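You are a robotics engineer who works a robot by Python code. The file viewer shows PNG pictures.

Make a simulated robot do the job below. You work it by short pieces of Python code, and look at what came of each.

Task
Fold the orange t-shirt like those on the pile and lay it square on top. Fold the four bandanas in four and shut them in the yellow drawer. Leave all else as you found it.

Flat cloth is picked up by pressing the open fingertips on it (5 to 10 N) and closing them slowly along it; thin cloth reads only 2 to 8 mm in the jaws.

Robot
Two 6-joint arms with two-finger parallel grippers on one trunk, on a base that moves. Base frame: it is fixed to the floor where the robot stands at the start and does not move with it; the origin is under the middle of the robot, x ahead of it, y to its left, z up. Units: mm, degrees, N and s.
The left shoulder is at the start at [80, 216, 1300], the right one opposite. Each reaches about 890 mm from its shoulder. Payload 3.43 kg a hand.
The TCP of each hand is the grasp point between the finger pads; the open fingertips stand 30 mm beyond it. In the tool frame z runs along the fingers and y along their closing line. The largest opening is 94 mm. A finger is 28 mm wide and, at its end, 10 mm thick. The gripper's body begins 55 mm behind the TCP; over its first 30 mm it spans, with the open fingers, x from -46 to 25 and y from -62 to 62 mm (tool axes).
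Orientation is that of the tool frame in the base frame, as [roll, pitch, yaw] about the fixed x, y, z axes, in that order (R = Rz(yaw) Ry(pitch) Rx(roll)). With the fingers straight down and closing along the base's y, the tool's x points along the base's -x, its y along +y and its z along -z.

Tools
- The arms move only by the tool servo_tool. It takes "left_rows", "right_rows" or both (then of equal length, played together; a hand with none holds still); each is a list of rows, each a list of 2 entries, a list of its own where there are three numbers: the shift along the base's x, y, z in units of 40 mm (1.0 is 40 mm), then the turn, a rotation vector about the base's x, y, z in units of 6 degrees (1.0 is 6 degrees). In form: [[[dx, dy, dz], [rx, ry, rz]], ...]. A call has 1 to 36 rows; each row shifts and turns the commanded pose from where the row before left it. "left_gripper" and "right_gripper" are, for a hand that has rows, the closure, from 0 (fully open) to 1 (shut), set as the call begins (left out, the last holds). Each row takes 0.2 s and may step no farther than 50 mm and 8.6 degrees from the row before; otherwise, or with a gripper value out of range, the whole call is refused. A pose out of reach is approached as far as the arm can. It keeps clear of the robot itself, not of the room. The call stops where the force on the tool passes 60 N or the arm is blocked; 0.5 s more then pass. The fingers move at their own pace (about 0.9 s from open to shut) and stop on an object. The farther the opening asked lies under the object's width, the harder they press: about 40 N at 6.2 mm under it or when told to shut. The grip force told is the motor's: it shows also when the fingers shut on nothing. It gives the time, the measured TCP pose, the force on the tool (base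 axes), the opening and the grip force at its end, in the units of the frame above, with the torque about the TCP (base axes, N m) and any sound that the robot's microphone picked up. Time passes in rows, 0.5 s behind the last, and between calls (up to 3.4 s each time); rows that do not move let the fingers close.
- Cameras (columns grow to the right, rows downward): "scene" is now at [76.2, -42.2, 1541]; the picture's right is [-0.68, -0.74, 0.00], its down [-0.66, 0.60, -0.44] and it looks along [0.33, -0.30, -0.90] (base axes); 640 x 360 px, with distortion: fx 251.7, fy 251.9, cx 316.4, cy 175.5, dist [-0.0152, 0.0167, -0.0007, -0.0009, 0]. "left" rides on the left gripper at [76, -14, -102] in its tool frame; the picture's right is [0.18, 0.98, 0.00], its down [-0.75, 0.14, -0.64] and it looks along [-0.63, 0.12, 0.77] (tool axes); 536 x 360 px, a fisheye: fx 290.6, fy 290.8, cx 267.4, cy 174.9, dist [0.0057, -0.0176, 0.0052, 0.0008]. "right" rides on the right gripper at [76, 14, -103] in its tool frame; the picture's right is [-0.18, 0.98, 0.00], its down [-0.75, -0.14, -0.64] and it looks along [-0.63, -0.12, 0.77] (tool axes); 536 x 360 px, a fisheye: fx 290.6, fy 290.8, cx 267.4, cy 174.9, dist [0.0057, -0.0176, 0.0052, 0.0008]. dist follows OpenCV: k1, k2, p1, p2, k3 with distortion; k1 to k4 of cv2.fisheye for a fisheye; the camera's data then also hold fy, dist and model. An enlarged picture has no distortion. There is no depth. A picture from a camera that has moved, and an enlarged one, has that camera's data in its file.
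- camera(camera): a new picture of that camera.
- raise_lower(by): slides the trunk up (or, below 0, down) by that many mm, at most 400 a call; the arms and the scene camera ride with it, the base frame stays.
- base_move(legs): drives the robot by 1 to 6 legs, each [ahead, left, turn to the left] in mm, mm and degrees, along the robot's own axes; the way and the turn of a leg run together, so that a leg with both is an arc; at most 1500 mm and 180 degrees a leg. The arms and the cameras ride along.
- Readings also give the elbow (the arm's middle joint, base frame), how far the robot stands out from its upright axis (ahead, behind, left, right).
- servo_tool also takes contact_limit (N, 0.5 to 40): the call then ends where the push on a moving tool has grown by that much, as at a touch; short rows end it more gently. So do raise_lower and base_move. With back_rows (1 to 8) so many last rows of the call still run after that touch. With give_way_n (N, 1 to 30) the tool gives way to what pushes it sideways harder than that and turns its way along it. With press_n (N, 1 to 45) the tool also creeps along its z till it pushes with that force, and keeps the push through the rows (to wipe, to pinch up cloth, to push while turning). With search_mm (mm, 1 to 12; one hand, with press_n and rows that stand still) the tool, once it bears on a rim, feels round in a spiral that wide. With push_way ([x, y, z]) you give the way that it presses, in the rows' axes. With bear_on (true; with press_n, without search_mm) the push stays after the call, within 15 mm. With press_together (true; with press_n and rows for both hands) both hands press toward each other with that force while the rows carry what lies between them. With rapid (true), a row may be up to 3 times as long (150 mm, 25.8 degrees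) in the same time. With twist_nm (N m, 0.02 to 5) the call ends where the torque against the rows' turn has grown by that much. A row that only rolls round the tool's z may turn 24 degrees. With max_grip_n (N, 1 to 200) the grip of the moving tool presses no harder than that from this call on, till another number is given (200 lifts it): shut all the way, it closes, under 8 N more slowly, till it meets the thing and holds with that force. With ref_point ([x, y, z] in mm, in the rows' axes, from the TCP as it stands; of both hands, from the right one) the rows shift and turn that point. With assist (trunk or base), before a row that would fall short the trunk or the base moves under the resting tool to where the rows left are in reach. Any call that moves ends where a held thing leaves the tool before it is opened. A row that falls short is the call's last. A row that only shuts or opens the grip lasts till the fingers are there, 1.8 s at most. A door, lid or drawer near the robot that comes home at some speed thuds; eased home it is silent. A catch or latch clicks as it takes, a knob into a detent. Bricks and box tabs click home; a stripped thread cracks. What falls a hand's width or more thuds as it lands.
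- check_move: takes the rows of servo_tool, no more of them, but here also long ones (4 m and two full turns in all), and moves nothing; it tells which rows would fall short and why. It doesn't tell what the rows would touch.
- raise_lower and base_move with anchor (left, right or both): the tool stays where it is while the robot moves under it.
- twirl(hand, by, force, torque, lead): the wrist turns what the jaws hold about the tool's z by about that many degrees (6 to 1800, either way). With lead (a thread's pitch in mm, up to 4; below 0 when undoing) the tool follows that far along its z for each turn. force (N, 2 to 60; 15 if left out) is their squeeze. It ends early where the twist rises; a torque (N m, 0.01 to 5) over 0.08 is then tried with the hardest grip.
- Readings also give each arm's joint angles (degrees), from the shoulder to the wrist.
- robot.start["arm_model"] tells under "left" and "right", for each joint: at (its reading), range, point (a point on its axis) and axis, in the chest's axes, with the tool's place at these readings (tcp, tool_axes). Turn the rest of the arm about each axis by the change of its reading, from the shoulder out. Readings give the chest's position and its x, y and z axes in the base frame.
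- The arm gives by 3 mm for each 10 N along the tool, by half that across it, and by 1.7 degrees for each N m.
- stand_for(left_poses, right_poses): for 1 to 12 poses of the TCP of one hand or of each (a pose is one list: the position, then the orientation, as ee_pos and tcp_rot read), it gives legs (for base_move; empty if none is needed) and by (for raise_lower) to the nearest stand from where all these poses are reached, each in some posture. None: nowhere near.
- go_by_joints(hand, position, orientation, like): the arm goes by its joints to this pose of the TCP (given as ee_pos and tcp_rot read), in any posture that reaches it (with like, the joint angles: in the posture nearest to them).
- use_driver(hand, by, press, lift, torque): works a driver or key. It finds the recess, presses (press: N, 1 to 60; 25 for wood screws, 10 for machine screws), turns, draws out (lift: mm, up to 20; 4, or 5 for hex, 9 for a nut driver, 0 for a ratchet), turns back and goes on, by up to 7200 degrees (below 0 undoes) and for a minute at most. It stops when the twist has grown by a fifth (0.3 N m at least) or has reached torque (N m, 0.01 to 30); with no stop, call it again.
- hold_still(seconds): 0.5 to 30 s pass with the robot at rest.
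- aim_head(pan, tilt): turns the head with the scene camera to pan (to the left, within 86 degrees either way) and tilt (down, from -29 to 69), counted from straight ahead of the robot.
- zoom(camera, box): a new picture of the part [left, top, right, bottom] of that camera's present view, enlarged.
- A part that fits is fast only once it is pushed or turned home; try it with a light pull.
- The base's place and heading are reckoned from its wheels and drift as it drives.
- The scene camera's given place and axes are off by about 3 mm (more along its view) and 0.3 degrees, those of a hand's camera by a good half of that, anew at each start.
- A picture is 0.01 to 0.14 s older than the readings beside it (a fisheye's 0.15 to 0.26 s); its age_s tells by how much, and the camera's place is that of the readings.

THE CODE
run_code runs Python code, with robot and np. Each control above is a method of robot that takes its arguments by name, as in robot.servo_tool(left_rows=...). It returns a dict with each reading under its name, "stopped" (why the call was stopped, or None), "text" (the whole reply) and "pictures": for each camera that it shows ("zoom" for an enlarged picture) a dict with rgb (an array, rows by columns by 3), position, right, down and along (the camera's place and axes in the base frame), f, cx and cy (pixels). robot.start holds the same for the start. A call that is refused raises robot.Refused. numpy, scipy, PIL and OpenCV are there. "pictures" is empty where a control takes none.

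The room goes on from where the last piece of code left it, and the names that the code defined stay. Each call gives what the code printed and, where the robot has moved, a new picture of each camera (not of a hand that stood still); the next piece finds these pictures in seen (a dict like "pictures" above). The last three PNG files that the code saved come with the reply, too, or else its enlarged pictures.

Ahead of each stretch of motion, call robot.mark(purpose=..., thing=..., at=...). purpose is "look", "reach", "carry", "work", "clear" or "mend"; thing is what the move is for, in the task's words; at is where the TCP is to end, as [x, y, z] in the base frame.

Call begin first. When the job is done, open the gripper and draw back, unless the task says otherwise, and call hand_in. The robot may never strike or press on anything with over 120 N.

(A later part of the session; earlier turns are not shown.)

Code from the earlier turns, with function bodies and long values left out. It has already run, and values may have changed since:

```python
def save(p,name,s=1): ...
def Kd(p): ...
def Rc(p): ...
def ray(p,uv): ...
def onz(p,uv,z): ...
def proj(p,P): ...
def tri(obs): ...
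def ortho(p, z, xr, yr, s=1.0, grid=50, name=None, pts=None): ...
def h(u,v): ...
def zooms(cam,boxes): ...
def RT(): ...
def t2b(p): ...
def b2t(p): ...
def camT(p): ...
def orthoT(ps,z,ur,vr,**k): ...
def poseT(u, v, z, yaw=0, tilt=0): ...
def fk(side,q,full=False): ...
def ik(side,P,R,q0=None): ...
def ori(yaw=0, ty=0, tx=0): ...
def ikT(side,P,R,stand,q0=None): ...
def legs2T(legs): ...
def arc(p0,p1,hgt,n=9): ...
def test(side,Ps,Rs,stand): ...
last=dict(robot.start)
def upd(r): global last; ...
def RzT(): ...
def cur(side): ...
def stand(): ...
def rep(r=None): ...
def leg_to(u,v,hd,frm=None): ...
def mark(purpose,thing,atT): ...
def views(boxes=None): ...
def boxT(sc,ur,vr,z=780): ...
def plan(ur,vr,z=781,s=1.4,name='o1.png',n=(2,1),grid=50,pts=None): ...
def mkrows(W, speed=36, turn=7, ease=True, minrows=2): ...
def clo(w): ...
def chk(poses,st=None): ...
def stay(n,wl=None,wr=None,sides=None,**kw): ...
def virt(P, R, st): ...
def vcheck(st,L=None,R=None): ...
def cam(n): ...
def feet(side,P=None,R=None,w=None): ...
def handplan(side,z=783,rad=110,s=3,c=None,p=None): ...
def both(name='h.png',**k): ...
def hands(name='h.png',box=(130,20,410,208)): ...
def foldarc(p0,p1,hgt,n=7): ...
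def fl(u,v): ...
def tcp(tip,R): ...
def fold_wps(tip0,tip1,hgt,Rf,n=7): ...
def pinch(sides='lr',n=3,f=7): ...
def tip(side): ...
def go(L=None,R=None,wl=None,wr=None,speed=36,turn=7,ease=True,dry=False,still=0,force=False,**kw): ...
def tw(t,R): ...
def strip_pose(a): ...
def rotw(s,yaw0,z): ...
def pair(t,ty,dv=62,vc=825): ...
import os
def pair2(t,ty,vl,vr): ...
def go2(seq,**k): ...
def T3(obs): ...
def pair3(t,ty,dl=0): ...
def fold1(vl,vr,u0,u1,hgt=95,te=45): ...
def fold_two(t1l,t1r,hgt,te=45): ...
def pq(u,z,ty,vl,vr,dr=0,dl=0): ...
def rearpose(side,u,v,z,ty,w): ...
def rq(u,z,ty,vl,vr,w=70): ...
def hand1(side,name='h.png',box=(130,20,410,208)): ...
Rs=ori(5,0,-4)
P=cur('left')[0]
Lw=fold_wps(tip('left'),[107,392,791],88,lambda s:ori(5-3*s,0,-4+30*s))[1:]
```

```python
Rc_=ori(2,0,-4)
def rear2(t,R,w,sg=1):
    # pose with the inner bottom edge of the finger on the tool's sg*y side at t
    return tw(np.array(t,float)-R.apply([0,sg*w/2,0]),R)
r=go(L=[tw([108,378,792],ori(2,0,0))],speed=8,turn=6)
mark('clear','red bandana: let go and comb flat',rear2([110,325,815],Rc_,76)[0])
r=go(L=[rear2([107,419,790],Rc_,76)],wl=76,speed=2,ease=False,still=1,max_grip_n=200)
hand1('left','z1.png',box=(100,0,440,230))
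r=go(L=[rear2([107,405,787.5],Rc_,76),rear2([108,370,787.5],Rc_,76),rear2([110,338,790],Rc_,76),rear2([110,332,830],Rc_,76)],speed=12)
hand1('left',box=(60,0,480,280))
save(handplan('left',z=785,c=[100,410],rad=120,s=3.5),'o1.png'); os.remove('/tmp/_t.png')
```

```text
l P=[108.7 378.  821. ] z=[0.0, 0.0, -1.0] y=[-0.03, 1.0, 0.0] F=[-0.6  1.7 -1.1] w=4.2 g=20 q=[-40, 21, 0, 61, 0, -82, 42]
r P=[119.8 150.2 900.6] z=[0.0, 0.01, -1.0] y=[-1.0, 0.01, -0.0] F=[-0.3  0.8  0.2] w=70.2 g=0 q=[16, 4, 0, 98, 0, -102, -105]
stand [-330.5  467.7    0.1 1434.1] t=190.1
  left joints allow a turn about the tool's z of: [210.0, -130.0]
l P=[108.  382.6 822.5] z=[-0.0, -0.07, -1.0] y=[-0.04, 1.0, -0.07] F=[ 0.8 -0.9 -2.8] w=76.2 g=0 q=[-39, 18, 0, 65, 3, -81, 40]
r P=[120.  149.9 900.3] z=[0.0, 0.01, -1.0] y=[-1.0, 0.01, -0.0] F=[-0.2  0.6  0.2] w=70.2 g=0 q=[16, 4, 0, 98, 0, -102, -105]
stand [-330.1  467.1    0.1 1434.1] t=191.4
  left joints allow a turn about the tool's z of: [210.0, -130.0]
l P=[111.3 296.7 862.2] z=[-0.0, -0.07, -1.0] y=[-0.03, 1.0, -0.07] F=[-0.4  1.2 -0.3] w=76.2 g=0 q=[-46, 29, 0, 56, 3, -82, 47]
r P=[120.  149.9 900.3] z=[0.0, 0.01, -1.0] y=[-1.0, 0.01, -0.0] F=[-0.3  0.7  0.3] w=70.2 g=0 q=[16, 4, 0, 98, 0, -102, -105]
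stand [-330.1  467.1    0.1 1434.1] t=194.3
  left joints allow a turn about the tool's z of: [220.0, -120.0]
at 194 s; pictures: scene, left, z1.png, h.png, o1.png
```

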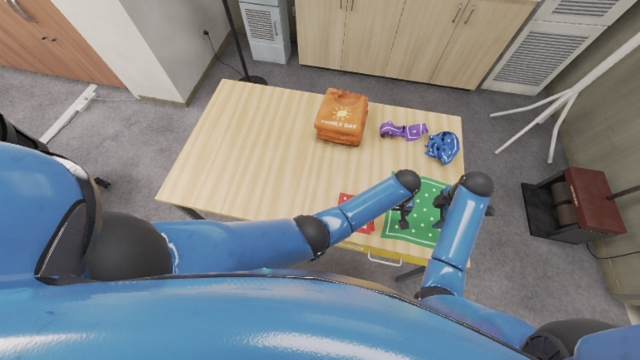

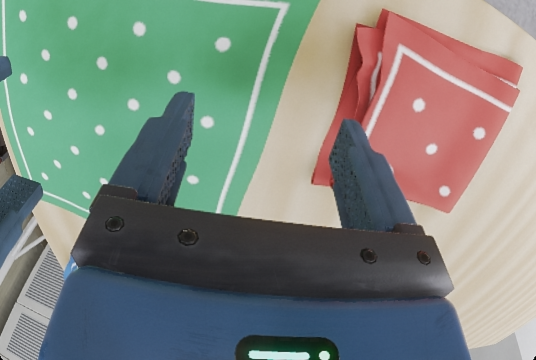

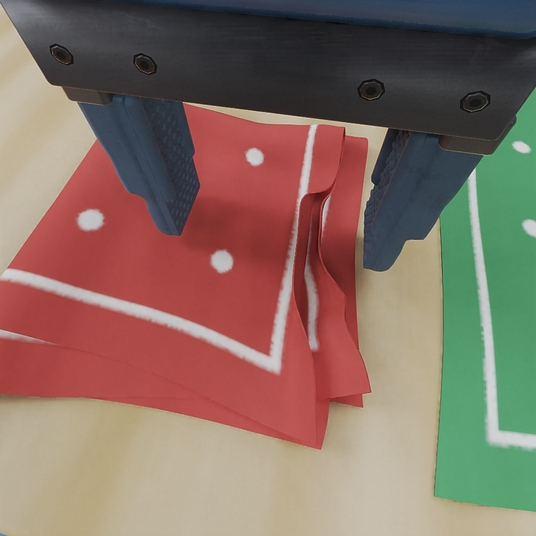

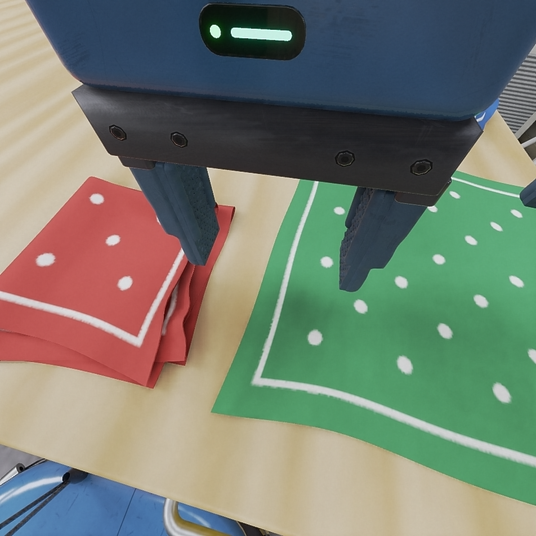

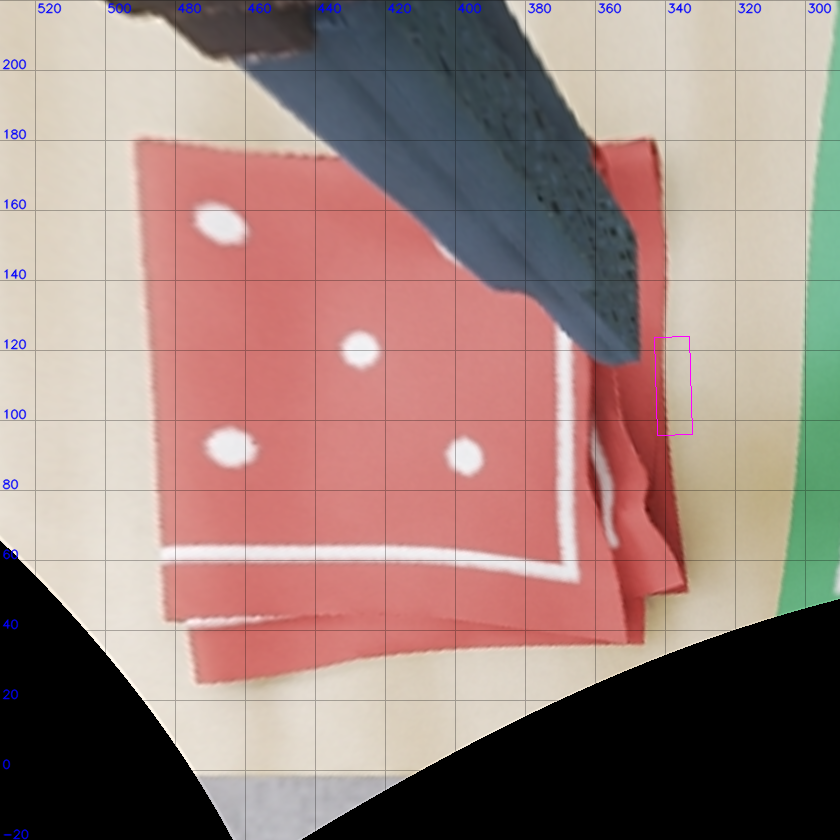

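```python
mark('reach','green bandana: far corners',[298,274,824])
r=upd(robot.base_move(legs=[leg_to(-295,240,0)])); rep(r)
r=upd(robot.raise_lower(by=-22))
r=go(L=[([215,190,865],ori(-45)),([298,274,824],ori(-92))],R=[([215,-20,865],ori(90)),([283,32,824],ori(87))],wl=28,wr=28,speed=30,turn=8)
both(z=780.5,rad=70,s=4.5); os.remove('/tmp/_t.png')
raw=plan((-40,380),(-40,520),z=780.5,s=2,n=(1,1))
```

```text
l P=[144.1  66.1 862.6] z=[-0.0, -0.07, -1.0] y=[-0.02, 1.0, -0.07] F=[ 1.4 -1.2 -0.7] w=76.2 g=0 q=[-46, 29, 0, 55, 3, -82, 47]
r P=[151.7 -80.2 901.3] z=[0.0, 0.01, -1.0] y=[-1.0, 0.01, -0.0] F=[-0.7 -0.3  0.2] w=70.2 g=0 q=[16, 4, 0, 98, 0, -102, -105]
stand [-296.7  241.    -0.2 1434.1] t=196.3
l P=[298.5 276.2 823.4] z=[-0.0, -0.0, -1.0] y=[1.0, -0.03, -0.0] F=[-1.4  0.1 -2.6] w=28.0 g=0 q=[-19, 36, 0, 40, 0, -76, -73]
r P=[283.6  34.2 824. ] z=[-0.0, 0.0, -1.0] y=[-1.0, 0.05, 0.0] F=[ 1.2  1.  -0.4] w=28.0 g=0 q=[-2, 26, 0, 58, 0, -84, -86]
stand [-296.1  237.1   -0.2 1411.9] t=201.1
  left joints allow a turn about the tool's z of: [100.0, -240.0] | right joints allow a turn about the tool's z of: [250.0, -80.0]
at 201 s; pictures: scene, right, left, h.png, o1.png
```

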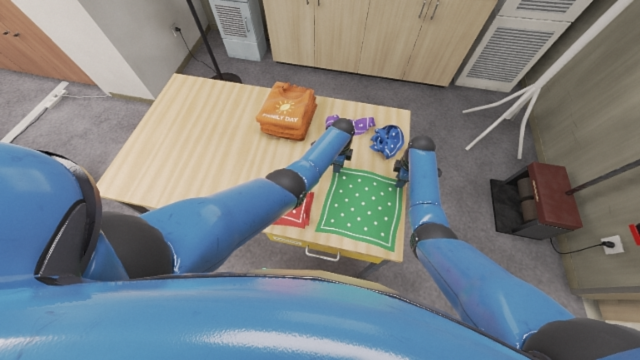

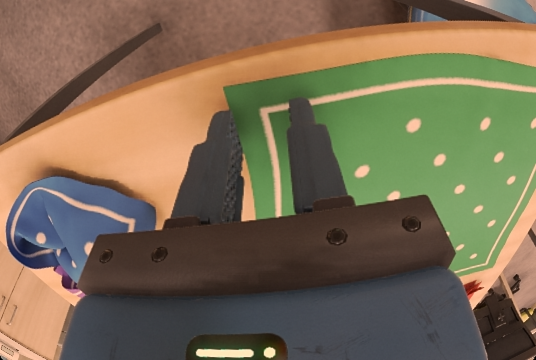

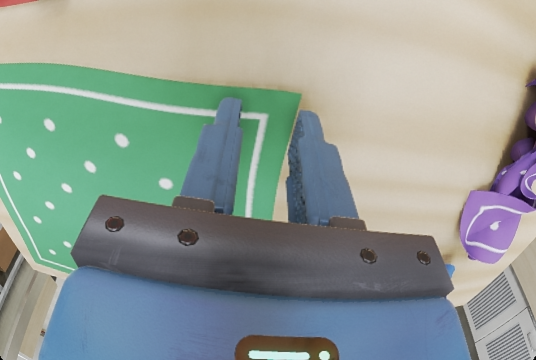

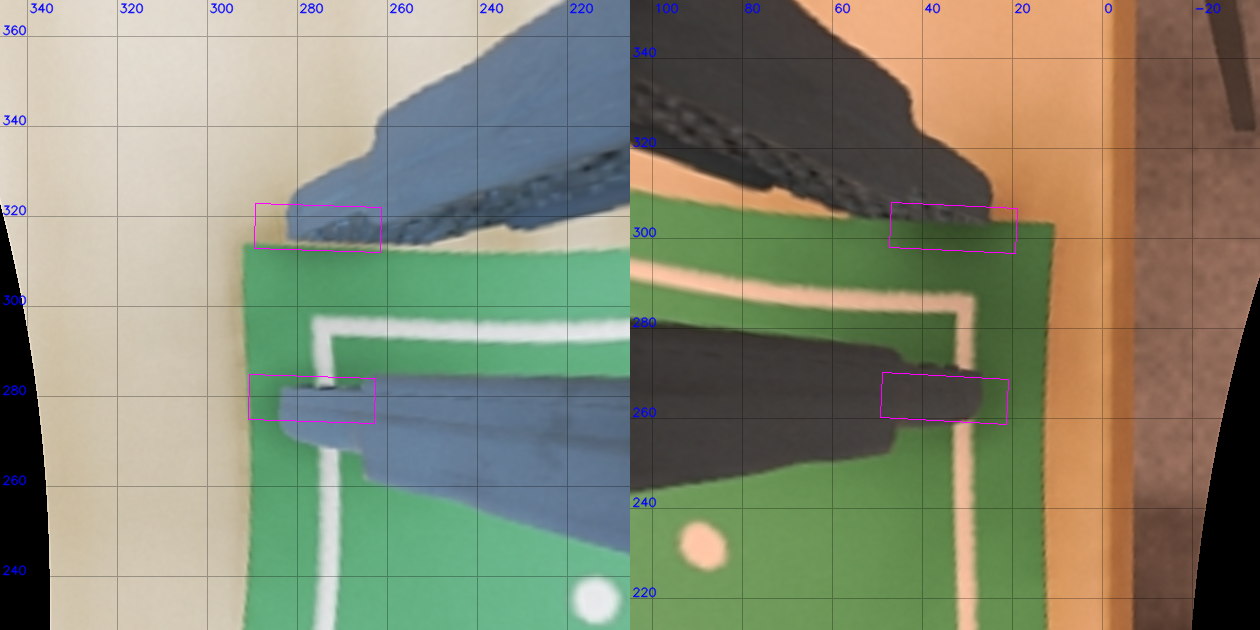

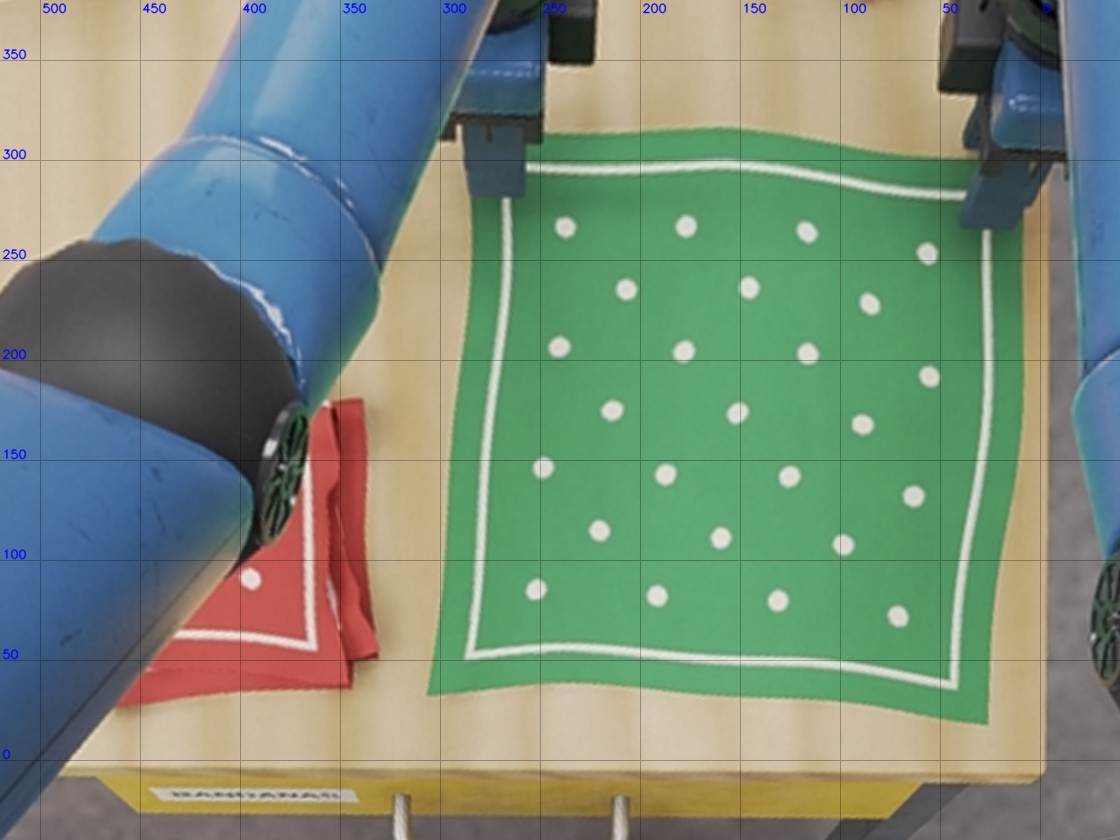

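```python
mark('work','green bandana: pinch the far corners and fold in half',[105,292,821])
r=go(L=[([295,274,812.5],ori(-93))],R=[([281.5,29,813],ori(87))],speed=8)
r=pinch()
print(last['left_width'],last['right_width'])
assert min(last['left_width'],last['right_width'])>1.0
def foldv(side,t1,hgt,yaw,tmid=22):
    return fold_wps(tip(side),t1,hgt,lambda s:ori(yaw,tmid*np.sin(np.pi*s)))[1:]
r=go(L=foldv('left',[106,288,792],88,-93),R=foldv('right',[92,43,792],88,87),wl=0,wr=0,speed=24,max_grip_n=20)
hands()
raw=plan((-40,260),(-40,400),z=783,s=2.4,n=(1,1))
```

```text
l P=[294.3 273.5 813.4] z=[0.01, -0.0, -1.0] y=[1.0, -0.05, 0.01] F=[-0.6 -0.8 -0.3] w=28.0 g=0 q=[-19, 36, 0, 38, 0, -74, -74]
r P=[281.7  28.8 812.8] z=[-0.0, 0.0, -1.0] y=[-1.0, 0.05, 0.0] F=[0.8 1.9 0. ] w=28.0 g=0 q=[-1, 26, 0, 56, 0, -82, -86]
stand [-296.2  237.    -0.2 1411.9] t=202.0
  left joints allow a turn about the tool's z of: [90.0, -240.0] | right joints allow a turn about the tool's z of: [250.0, -80.0]
l P=[294.5 274.2 810.5] z=[0.01, -0.0, -1.0] y=[1.0, -0.05, 0.01] F=[-1.4  0.9  8.4] w=28.2 g=1 q=[-19, 37, 0, 35, 0, -72, -74]
r P=[281.9  28.8 811.3] z=[0.0, -0.0, -1.0] y=[-1.0, 0.05, -0.0] F=[0.1 1.2 6.9] w=28.0 g=0 q=[-1, 26, 0, 55, 0, -81, -86]
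stand [-298.7  237.4   -0.2 1412.2] t=202.8
  left joints allow a turn about the tool's z of: [90.0, -240.0] | right joints allow a turn about the tool's z of: [250.0, -80.0]
l P=[294.9 273.3 810.6] z=[0.01, 0.0, -1.0] y=[1.0, -0.05, 0.01] F=[-0.3 -0.9  5.1] w=1.9 g=22 q=[-19, 38, 0, 34, 0, -72, -74]
r P=[282.1  29.1 811.3] z=[0.01, -0.0, -1.0] y=[-1.0, 0.05, -0.01] F=[-0.5  1.8  7.8] w=1.4 g=16 q=[-1, 26, 0, 55, 0, -80, -86]
stand [-298.9  237.3   -0.2 1411.9] t=206.0
  left joints allow a turn about the tool's z of: [90.0, -240.0] | right joints allow a turn about the tool's z of: [250.0, -80.0]
1.9 1.4
l P=[105.9 289.1 817.6] z=[-0.0, -0.01, -1.0] y=[1.0, -0.06, -0.0] F=[ 0.7 -0.  -0.3] w=1.9 g=22 q=[-26, 1, 0, 91, 0, -92, -66]
r P=[ 91.2  43.2 819. ] z=[-0.01, 0.0, -1.0] y=[-1.0, 0.05, 0.01] F=[0.9 1.4 0.7] w=1.4 g=20 q=[-4, -7, 0, 100, 0, -93, -83]
stand [-296.3  237.2   -0.2 1411.9] t=209.1
  left joints allow a turn about the tool's z of: [100.0, -230.0] | right joints allow a turn about the tool's z of: [250.0, -80.0]
at 209 s; pictures: scene, right, left, h.png, o1.png
```

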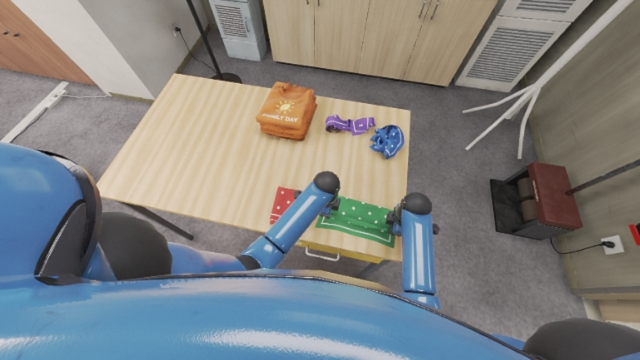

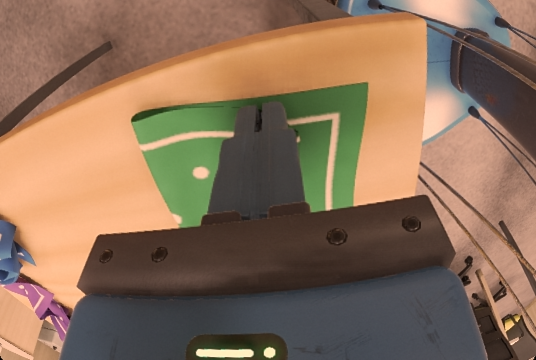

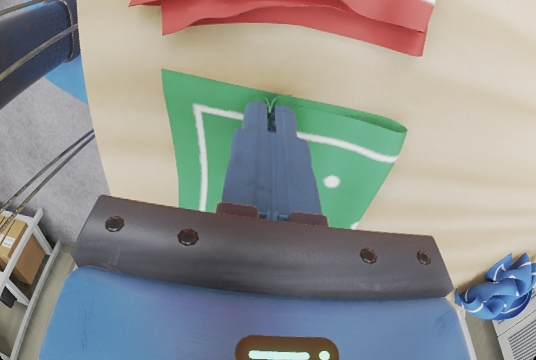

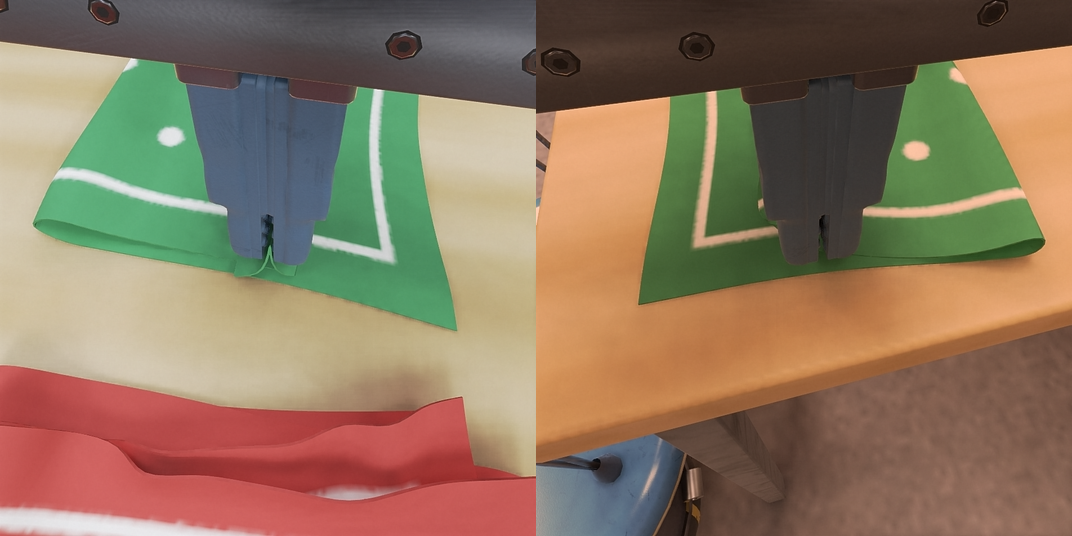

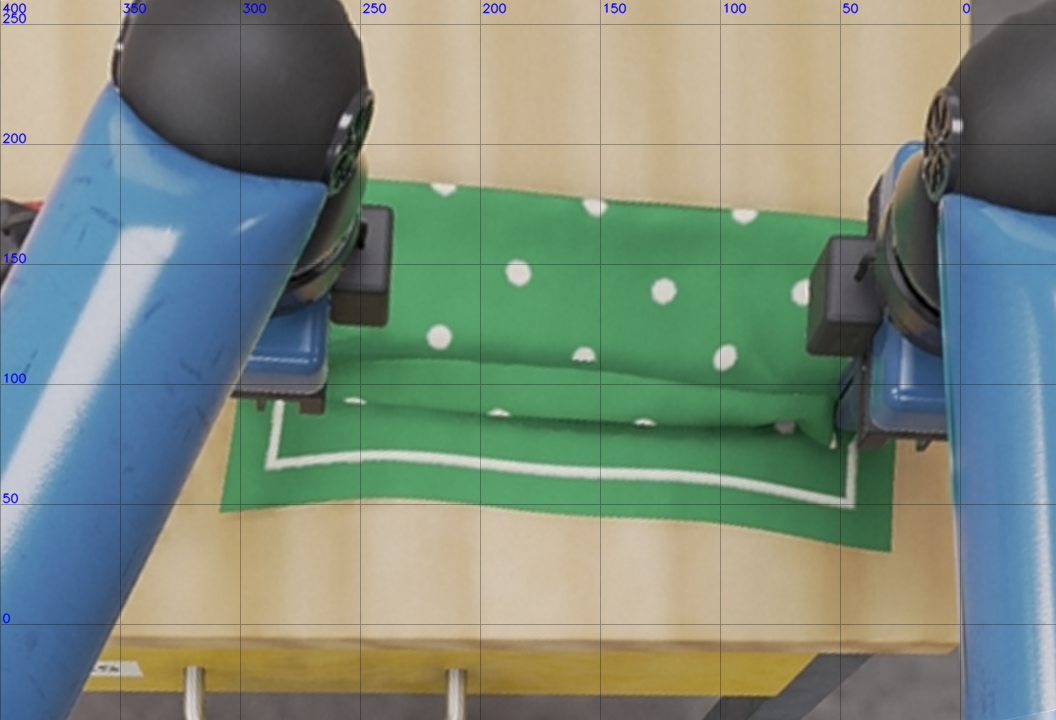

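```python
def release_two(yl,yr,ul,ur,vl,vr,w=76):
    RL,RR=ori(yl,-4),ori(yr,-4)
    dl=np.array([np.cos(np.radians(yl+90)),np.sin(np.radians(yl+90)),0]); dr=np.array([np.cos(np.radians(yr-90)),np.sin(np.radians(yr-90)),0])
    def q(d,z): return rear2(np.array([ul,vl,z])+d*dl,RL,w,1),rear2(np.array([ur,vr,z+.8])+d*dr,RR,w,-1)
    r=go2([q(40,787)],wl=w,wr=w,speed=2,ease=False,still=1,max_grip_n=200)
    return q
mark('clear','green bandana: let go and comb flat',[5,292,850])
q=release_two(-93,87,106,92,289,43)
hands(box=(60,0,480,280))
raw=plan((-40,260),(-40,400),z=783,s=2.4,n=(1,1))
```

```text
l P=[109.9 288.5 819.9] z=[-0.07, 0.01, -1.0] y=[1.0, -0.05, -0.07] F=[ 0.6  0.2 -1.8] w=75.5 g=0 q=[-26, 4, 0, 88, 2, -95, -67]
r P=[ 96.8  43.  819.7] z=[-0.07, 0.0, -1.0] y=[-1.0, 0.05, 0.07] F=[ 1.2  0.7 -0.2] w=76.0 g=0 q=[-4, -4, 0, 97, 0, -96, -83]
stand [-296.4  237.1   -0.2 1411.9] t=210.2
  left joints allow a turn about the tool's z of: [100.0, -240.0] | right joints allow a turn about the tool's z of: [250.0, -80.0]
at 210 s; pictures: scene, right, left, h.png, o1.png
```

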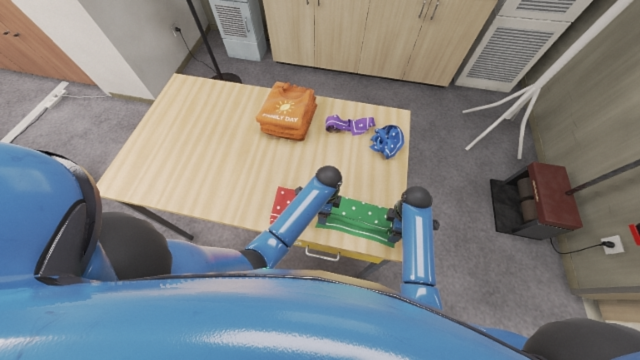

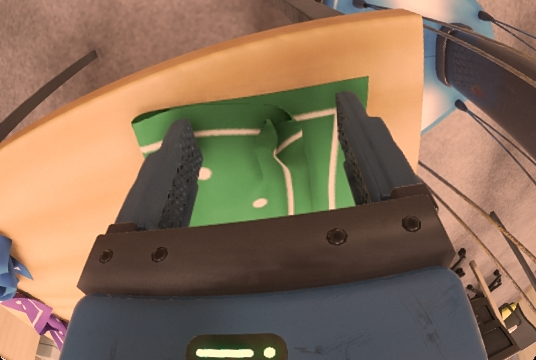

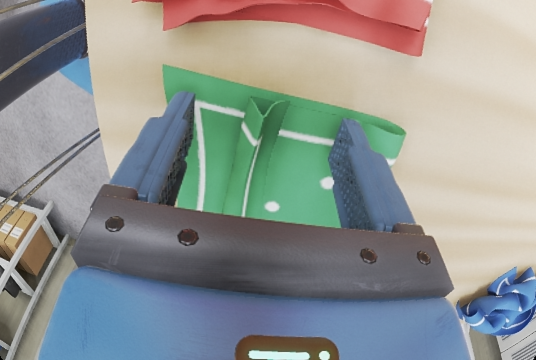

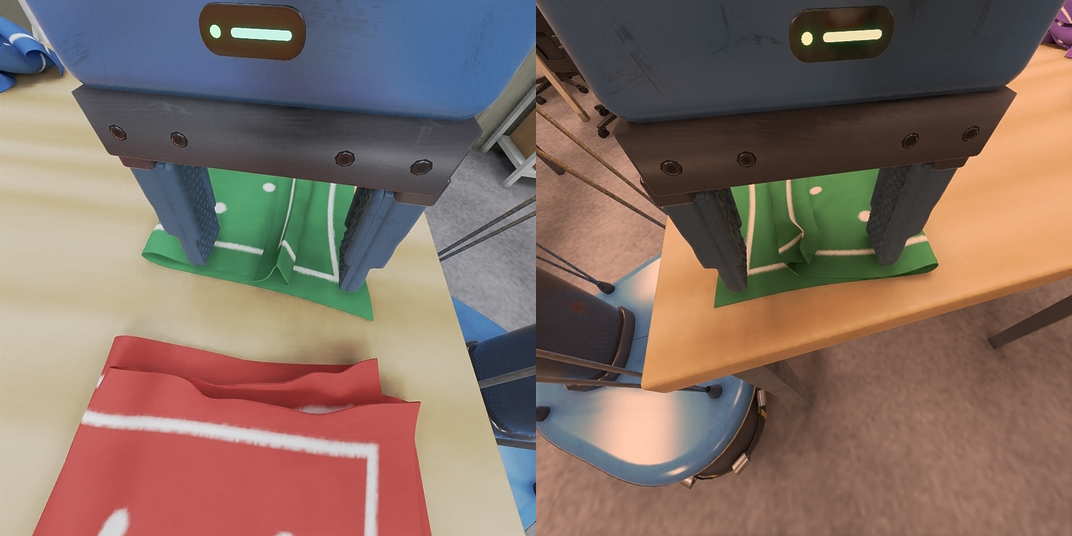

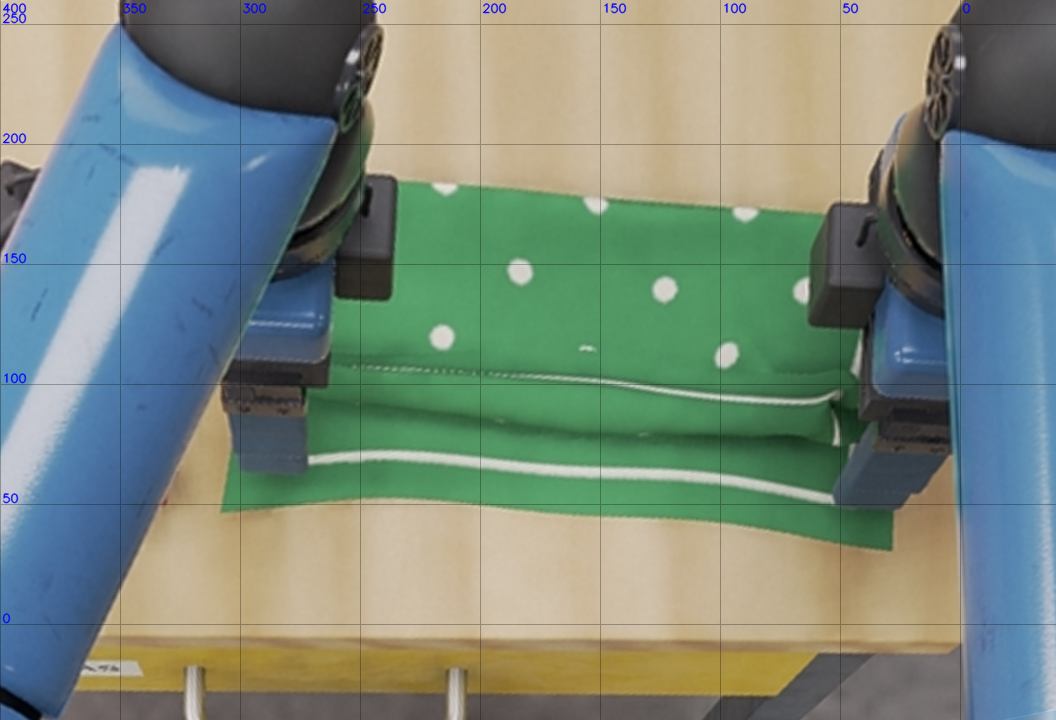

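```python
def shift(pq_,dv): return ((pq_[0][0]+[0,-dv,0],pq_[0][1]),(pq_[1][0]+[0,dv,0],pq_[1][1]))
seq=[shift(q(30,784.5),20),shift(q(-5,784),24),shift(q(-38,785),24),shift(q(-62,788),24),shift(q(-70,820),24)]
r=go2(seq,speed=13)
im=np.hstack([handplan('left',z=781.5,c=[110,260],rad=110,s=3),handplan('right',z=781.5,c=[100,70],rad=110,s=3)]); save(im,'h.png'); os.remove('/tmp/_t.png')
raw=plan((-40,260),(-40,400),z=783,s=2.4,n=(1,1))
```

```text
l P=[  0.  270.6 852.4] z=[-0.07, 0.01, -1.0] y=[1.0, -0.05, -0.07] F=[ 0.6  0.3 -0.5] w=75.5 g=0 q=[-38, -10, 0, 108, 2, -102, -54]
r P=[-13.7  72.5 853.6] z=[-0.07, 0.0, -1.0] y=[-1.0, 0.05, 0.07] F=[ 0.4 -1.4 -0.9] w=76.0 g=0 q=[-13, -21, 0, 117, 1, -100, -74]
stand [-296.4  237.1   -0.2 1411.9] t=213.2
  left joints allow a turn about the tool's z of: [110.0, -220.0] | right joints allow a turn about the tool's z of: [240.0, -90.0]
at 213 s; pictures: scene, right, left, h.png, o1.png
```

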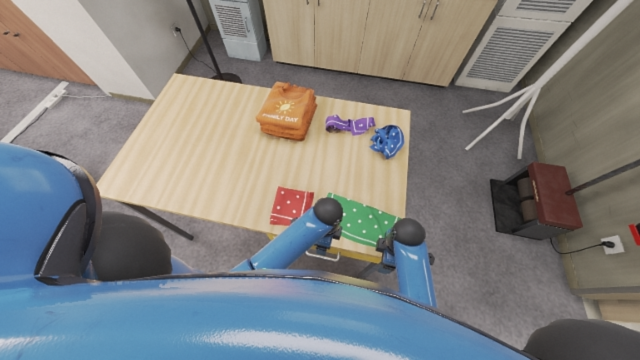

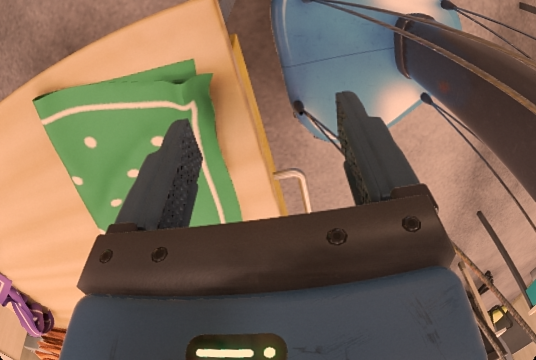

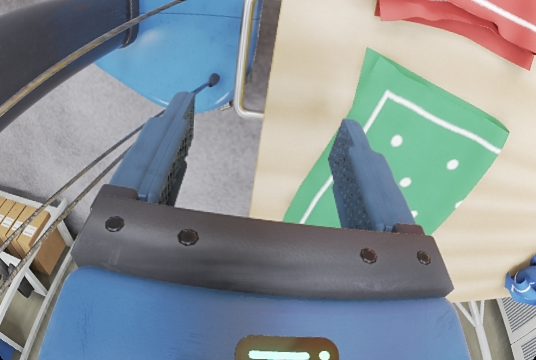

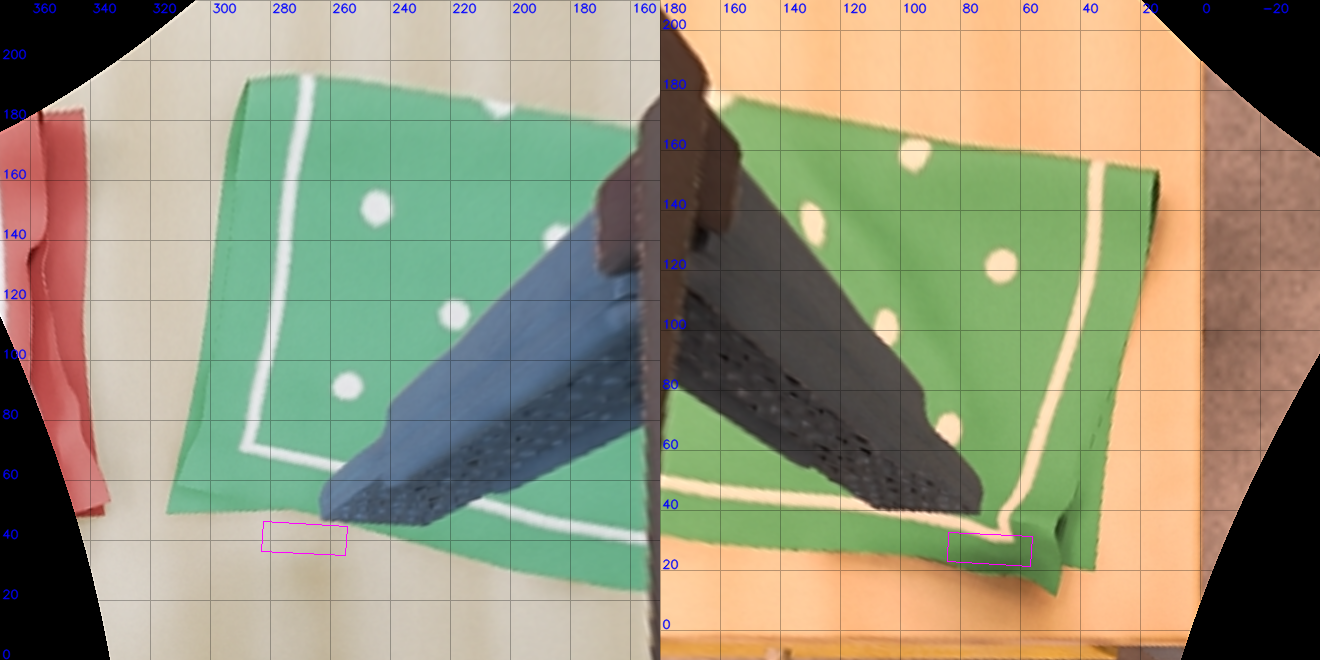

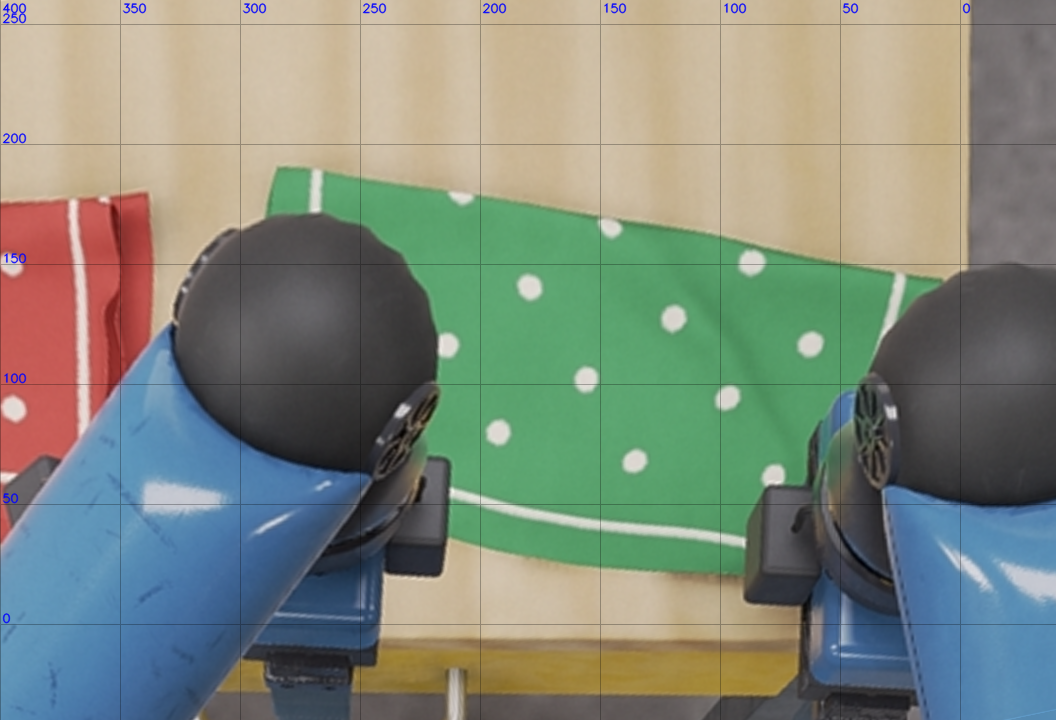

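```python
mark('reach','green bandana: left end of the strip',[118,287,822])
Rs=ori(-8.3,0,-4)
r=go(L=[([70,290,862],ori(-45)),tw([118,287,792],Rs)],R=[([30,-60,880],ori(88)),([70,-190,885],ori(90))],wl=34,speed=30,turn=8)
save(handplan('left',z=781.5,rad=100,s=3.5),'h.png'); os.remove('/tmp/_t.png')
raw=plan((-40,260),(-40,400),z=782,s=2,n=(1,1))
```

```text
l P=[118.3 289.7 822.3] z=[0.01, -0.07, -1.0] y=[0.14, 0.99, -0.07] F=[-1.  -1.4 -1. ] w=33.8 g=0 q=[-24, 1, 0, 91, 4, -90, 16]
r P=[  69.9 -190.2  885.1] z=[-0.0, -0.01, -1.0] y=[-1.0, 0.0, 0.0] F=[-0.   2.1  0. ] w=76.0 g=0 q=[36, 0, 0, 104, 0, -104, -126]
stand [-296.3  237.    -0.2 1411.9] t=216.1
  left joints allow a turn about the tool's z of: [180.0, -150.0] | right joints allow a turn about the tool's z of: [290.0, -40.0]
at 216 s; pictures: scene, right, left, h.png, o1.png
```

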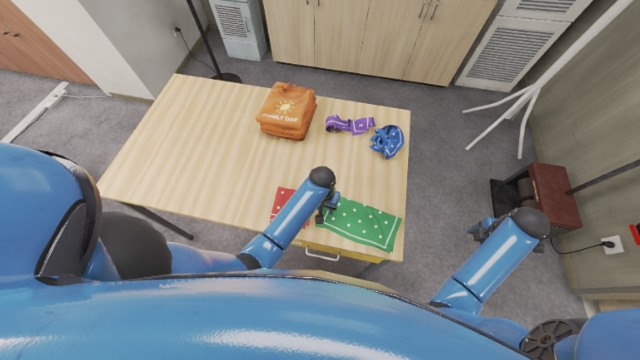

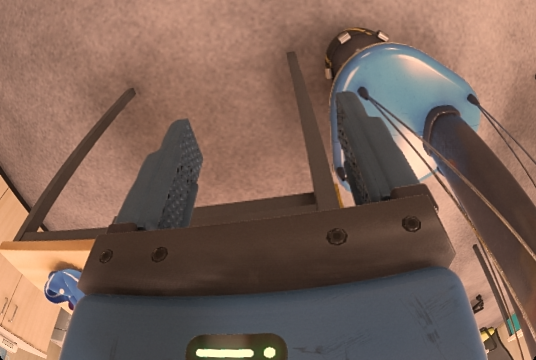

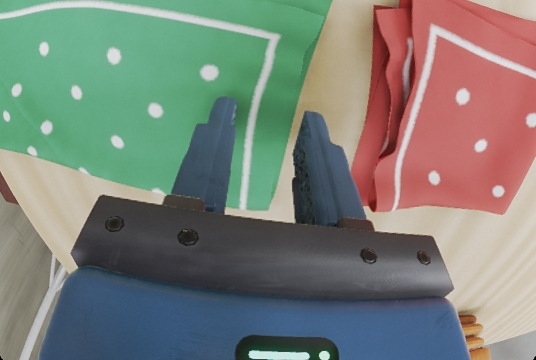

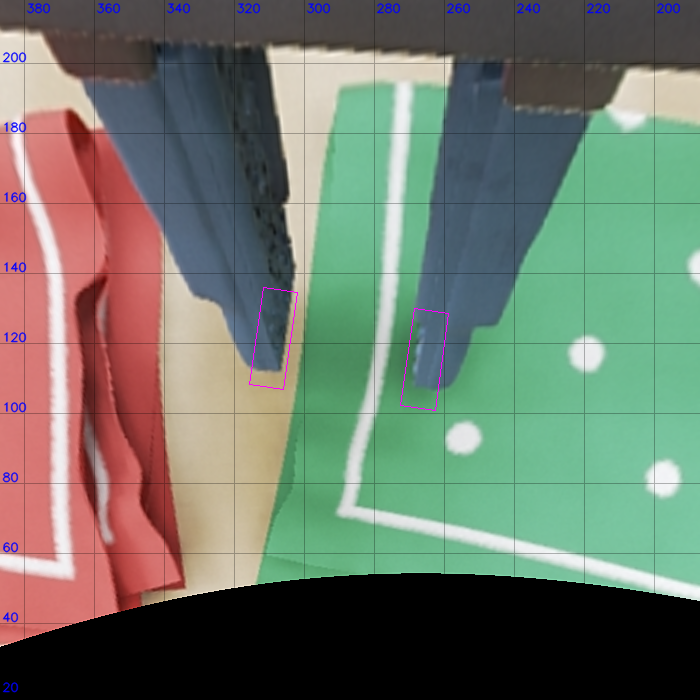

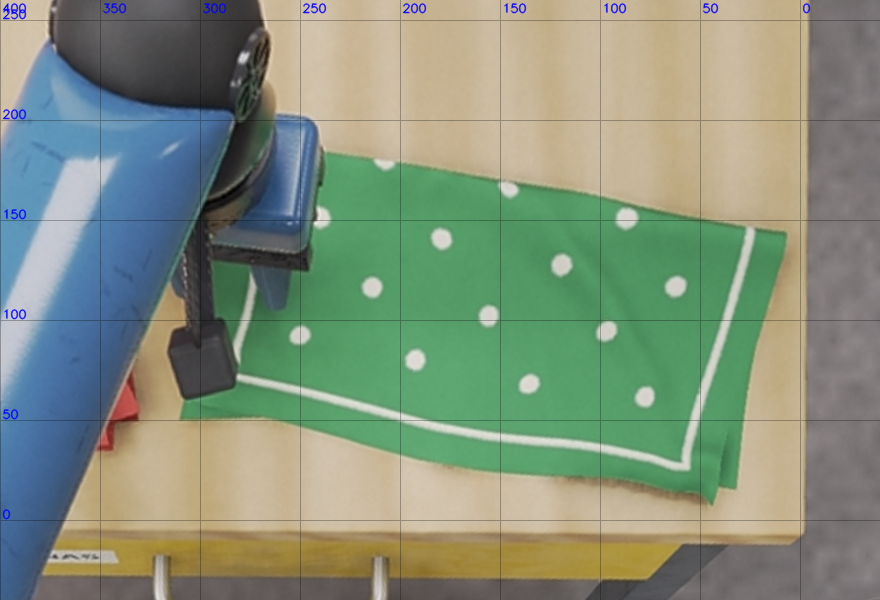

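```python
def scoop(side,w=34,sg=1,f=6):
    # finger on the tool's sg*y side is the outer one
    stay(3,sides=side[0],press_n=f)
    P,R=cur(side); d=R.apply([0,-sg,0]); d[2]=0; d/=np.linalg.norm(d)
    return go(**{side[0].upper():[P+d*(w-3)/2],'w'+side[0]:0},speed=2,ease=False,still=1,press_n=f,max_grip_n=7)
mark('work','green bandana: fold in half again',[84,66,822])
r=go(L=[tw([118,287,783.5],Rs)],speed=6,ease=False)
r=scoop('left')
hand1('left','z1.png')
assert last['left_width']>2.6
Lw=fold_wps(tip('left'),[84,67,793],88,lambda s:ori(-8.3-3*s,0,-4+4*s+14*np.sin(np.pi*s)))[1:]
r=go(L=Lw,wl=0,speed=22,max_grip_n=20)
hand1('left',box=(100,0,440,230))
save(handplan('left',z=785,c=[90,100],rad=120,s=3.5),'o1.png'); os.remove('/tmp/_t.png')
```

```text
l P=[118.1 288.8 813.2] z=[0.0, -0.07, -1.0] y=[0.15, 0.99, -0.06] F=[ 0.1 -2.2 -0.3] w=33.8 g=0 q=[-24, 2, 0, 89, 3, -89, 16]
r P=[  70.  -189.8  885. ] z=[-0.0, -0.01, -1.0] y=[-1.0, 0.0, 0.0] F=[-0.2  2.   0.1] w=76.0 g=0 q=[36, 0, 0, 104, 0, -104, -126]
stand [-296.2  236.9   -0.2 1411.9] t=217.0
  left joints allow a turn about the tool's z of: [180.0, -150.0]
l P=[117.9 288.8 811. ] z=[0.0, -0.06, -1.0] y=[0.15, 0.99, -0.06] F=[-2.1  0.2  6.9] w=33.8 g=0 q=[-24, 2, 0, 88, 3, -89, 16]
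r P=[  69.1 -189.8  885.4] z=[-0.0, -0.01, -1.0] y=[-1.0, 0.0, -0.0] F=[-0.1  2.   0. ] w=76.0 g=0 q=[36, 0, 0, 104, 0, -104, -126]
stand [-297.4  237.    -0.2 1412.1] t=217.7
  left joints allow a turn about the tool's z of: [180.0, -150.0]
l P=[116.1 272.8 810.5] z=[-0.0, -0.07, -1.0] y=[0.15, 0.99, -0.07] F=[0.1 1.5 4.4] w=5.4 g=10 q=[-26, 3, 0, 87, 4, -88, 18]
r P=[  69.4 -190.   885.3] z=[-0.0, -0.01, -1.0] y=[-1.0, 0.0, 0.0] F=[-0.   2.1  0.1] w=76.0 g=0 q=[36, 0, 0, 104, 0, -104, -126]
stand [-296.8  236.9   -0.2 1411.9] t=220.3
  left joints allow a turn about the tool's z of: [190.0, -150.0]
l P=[ 83.6  66.8 821.4] z=[-0.0, 0.0, -1.0] y=[0.19, 0.98, 0.0] F=[ 0.8  0.  -1.1] w=4.2 g=22 q=[-52, 23, 0, 62, 0, -85, 41]
r P=[  69.9 -189.9  885.1] z=[-0.0, -0.01, -1.0] y=[-1.0, 0.0, 0.0] F=[-0.1  1.7 -0.1] w=76.0 g=0 q=[36, 0, 0, 104, 0, -104, -126]
stand [-296.3  236.9   -0.2 1411.9] t=224.4
  left joints allow a turn about the tool's z of: [210.0, -130.0]
at 224 s; pictures: scene, left, z1.png, h.png, o1.png
```

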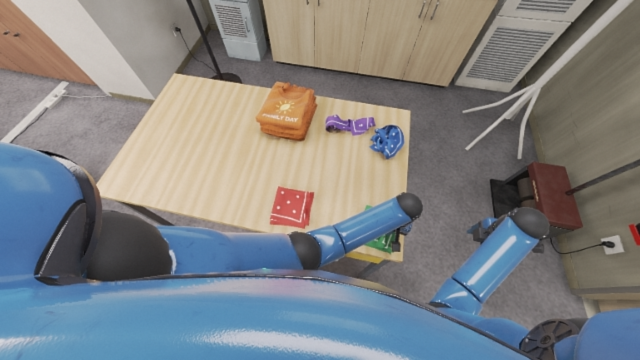

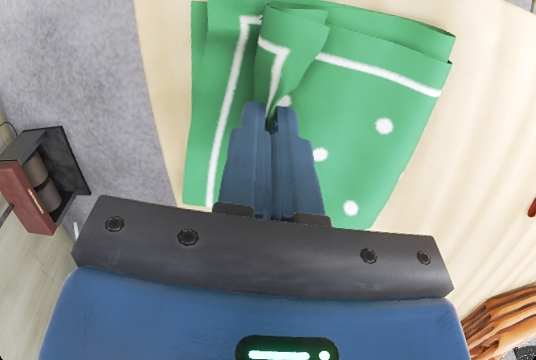

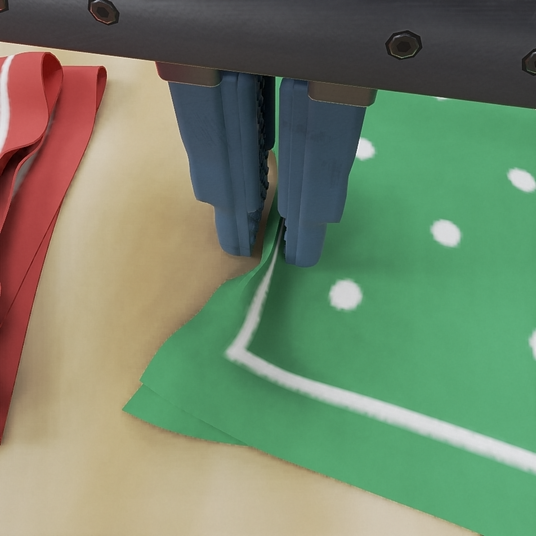

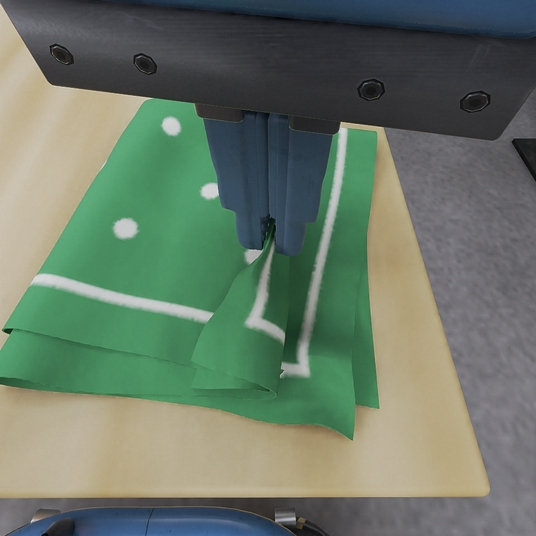

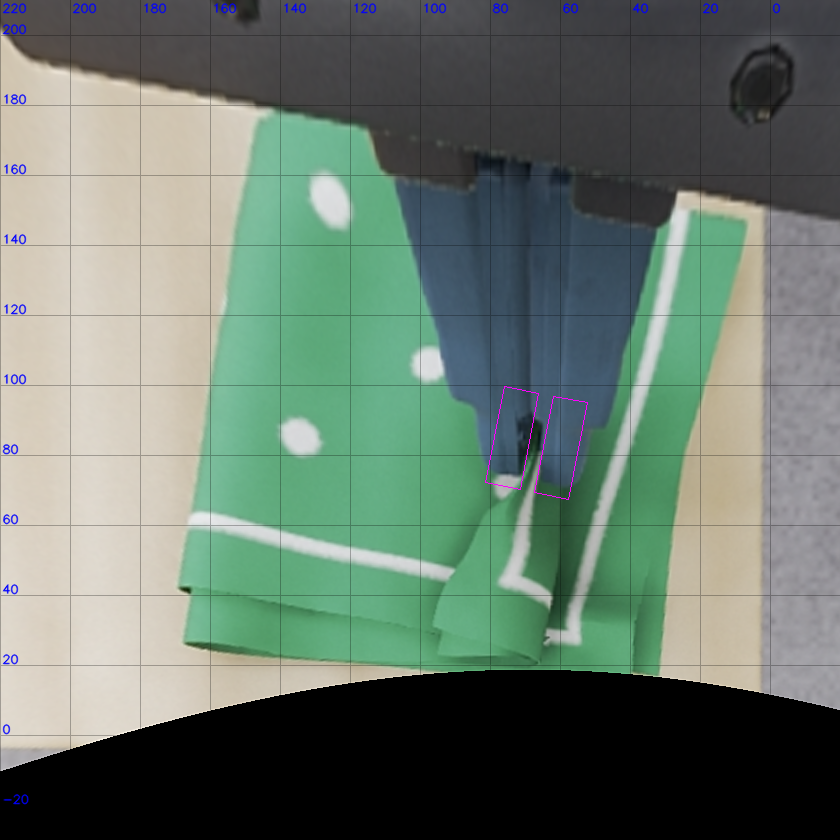

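```python
Rc_=ori(-11,0,-4); dv_=np.array([np.sin(np.radians(11)),np.cos(np.radians(11)),0]); T0=np.array([84,67,0.])
mark('clear','green bandana: let go',[80,50,870])
r=go(L=[rear2(T0+dv_*41+[0,0,790],Rc_,76)],wl=76,speed=2,ease=False,still=1,max_grip_n=200)
hand1('left',box=(100,0,440,230))
```

```text
l P=[ 85.   72.4 822.4] z=[0.01, -0.07, -1.0] y=[0.19, 0.98, -0.07] F=[-0.2 -1.6 -0.3] w=75.8 g=0 q=[-50, 20, 0, 67, 2, -83, 40]
r P=[  69.9 -189.9  885.1] z=[-0.0, -0.01, -1.0] y=[-1.0, 0.0, 0.0] F=[-0.2  1.8  0. ] w=76.0 g=0 q=[36, 0, 0, 104, 0, -104, -126]
stand [-296.2  236.9   -0.2 1411.9] t=225.8
  left joints allow a turn about the tool's z of: [210.0, -130.0]
at 226 s; pictures: scene, left, h.png
```

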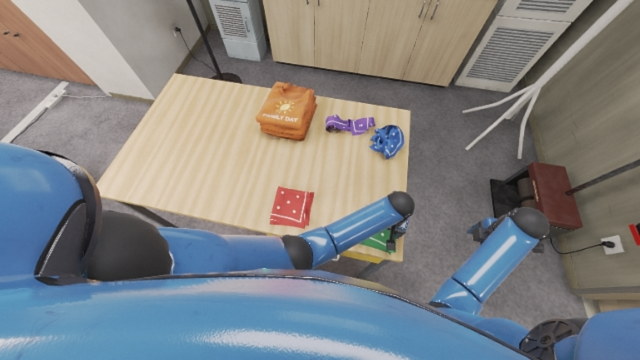

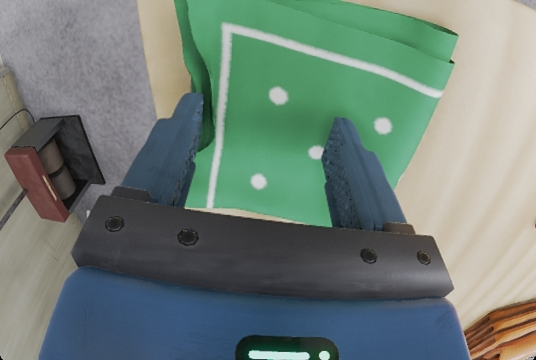

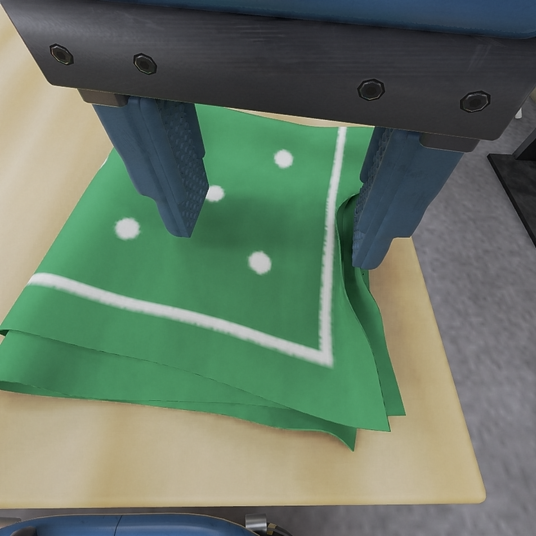

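```python
zpu=zooms('scene',[[318,105,384,143]])[0]; save(zpu,'z1.png',2)
zbl=zooms('scene',[[355,118,425,164]])[0]; save(zbl,'z2.png',2)
```

```text
at 226 s; pictures: z1.png, z2.png
```

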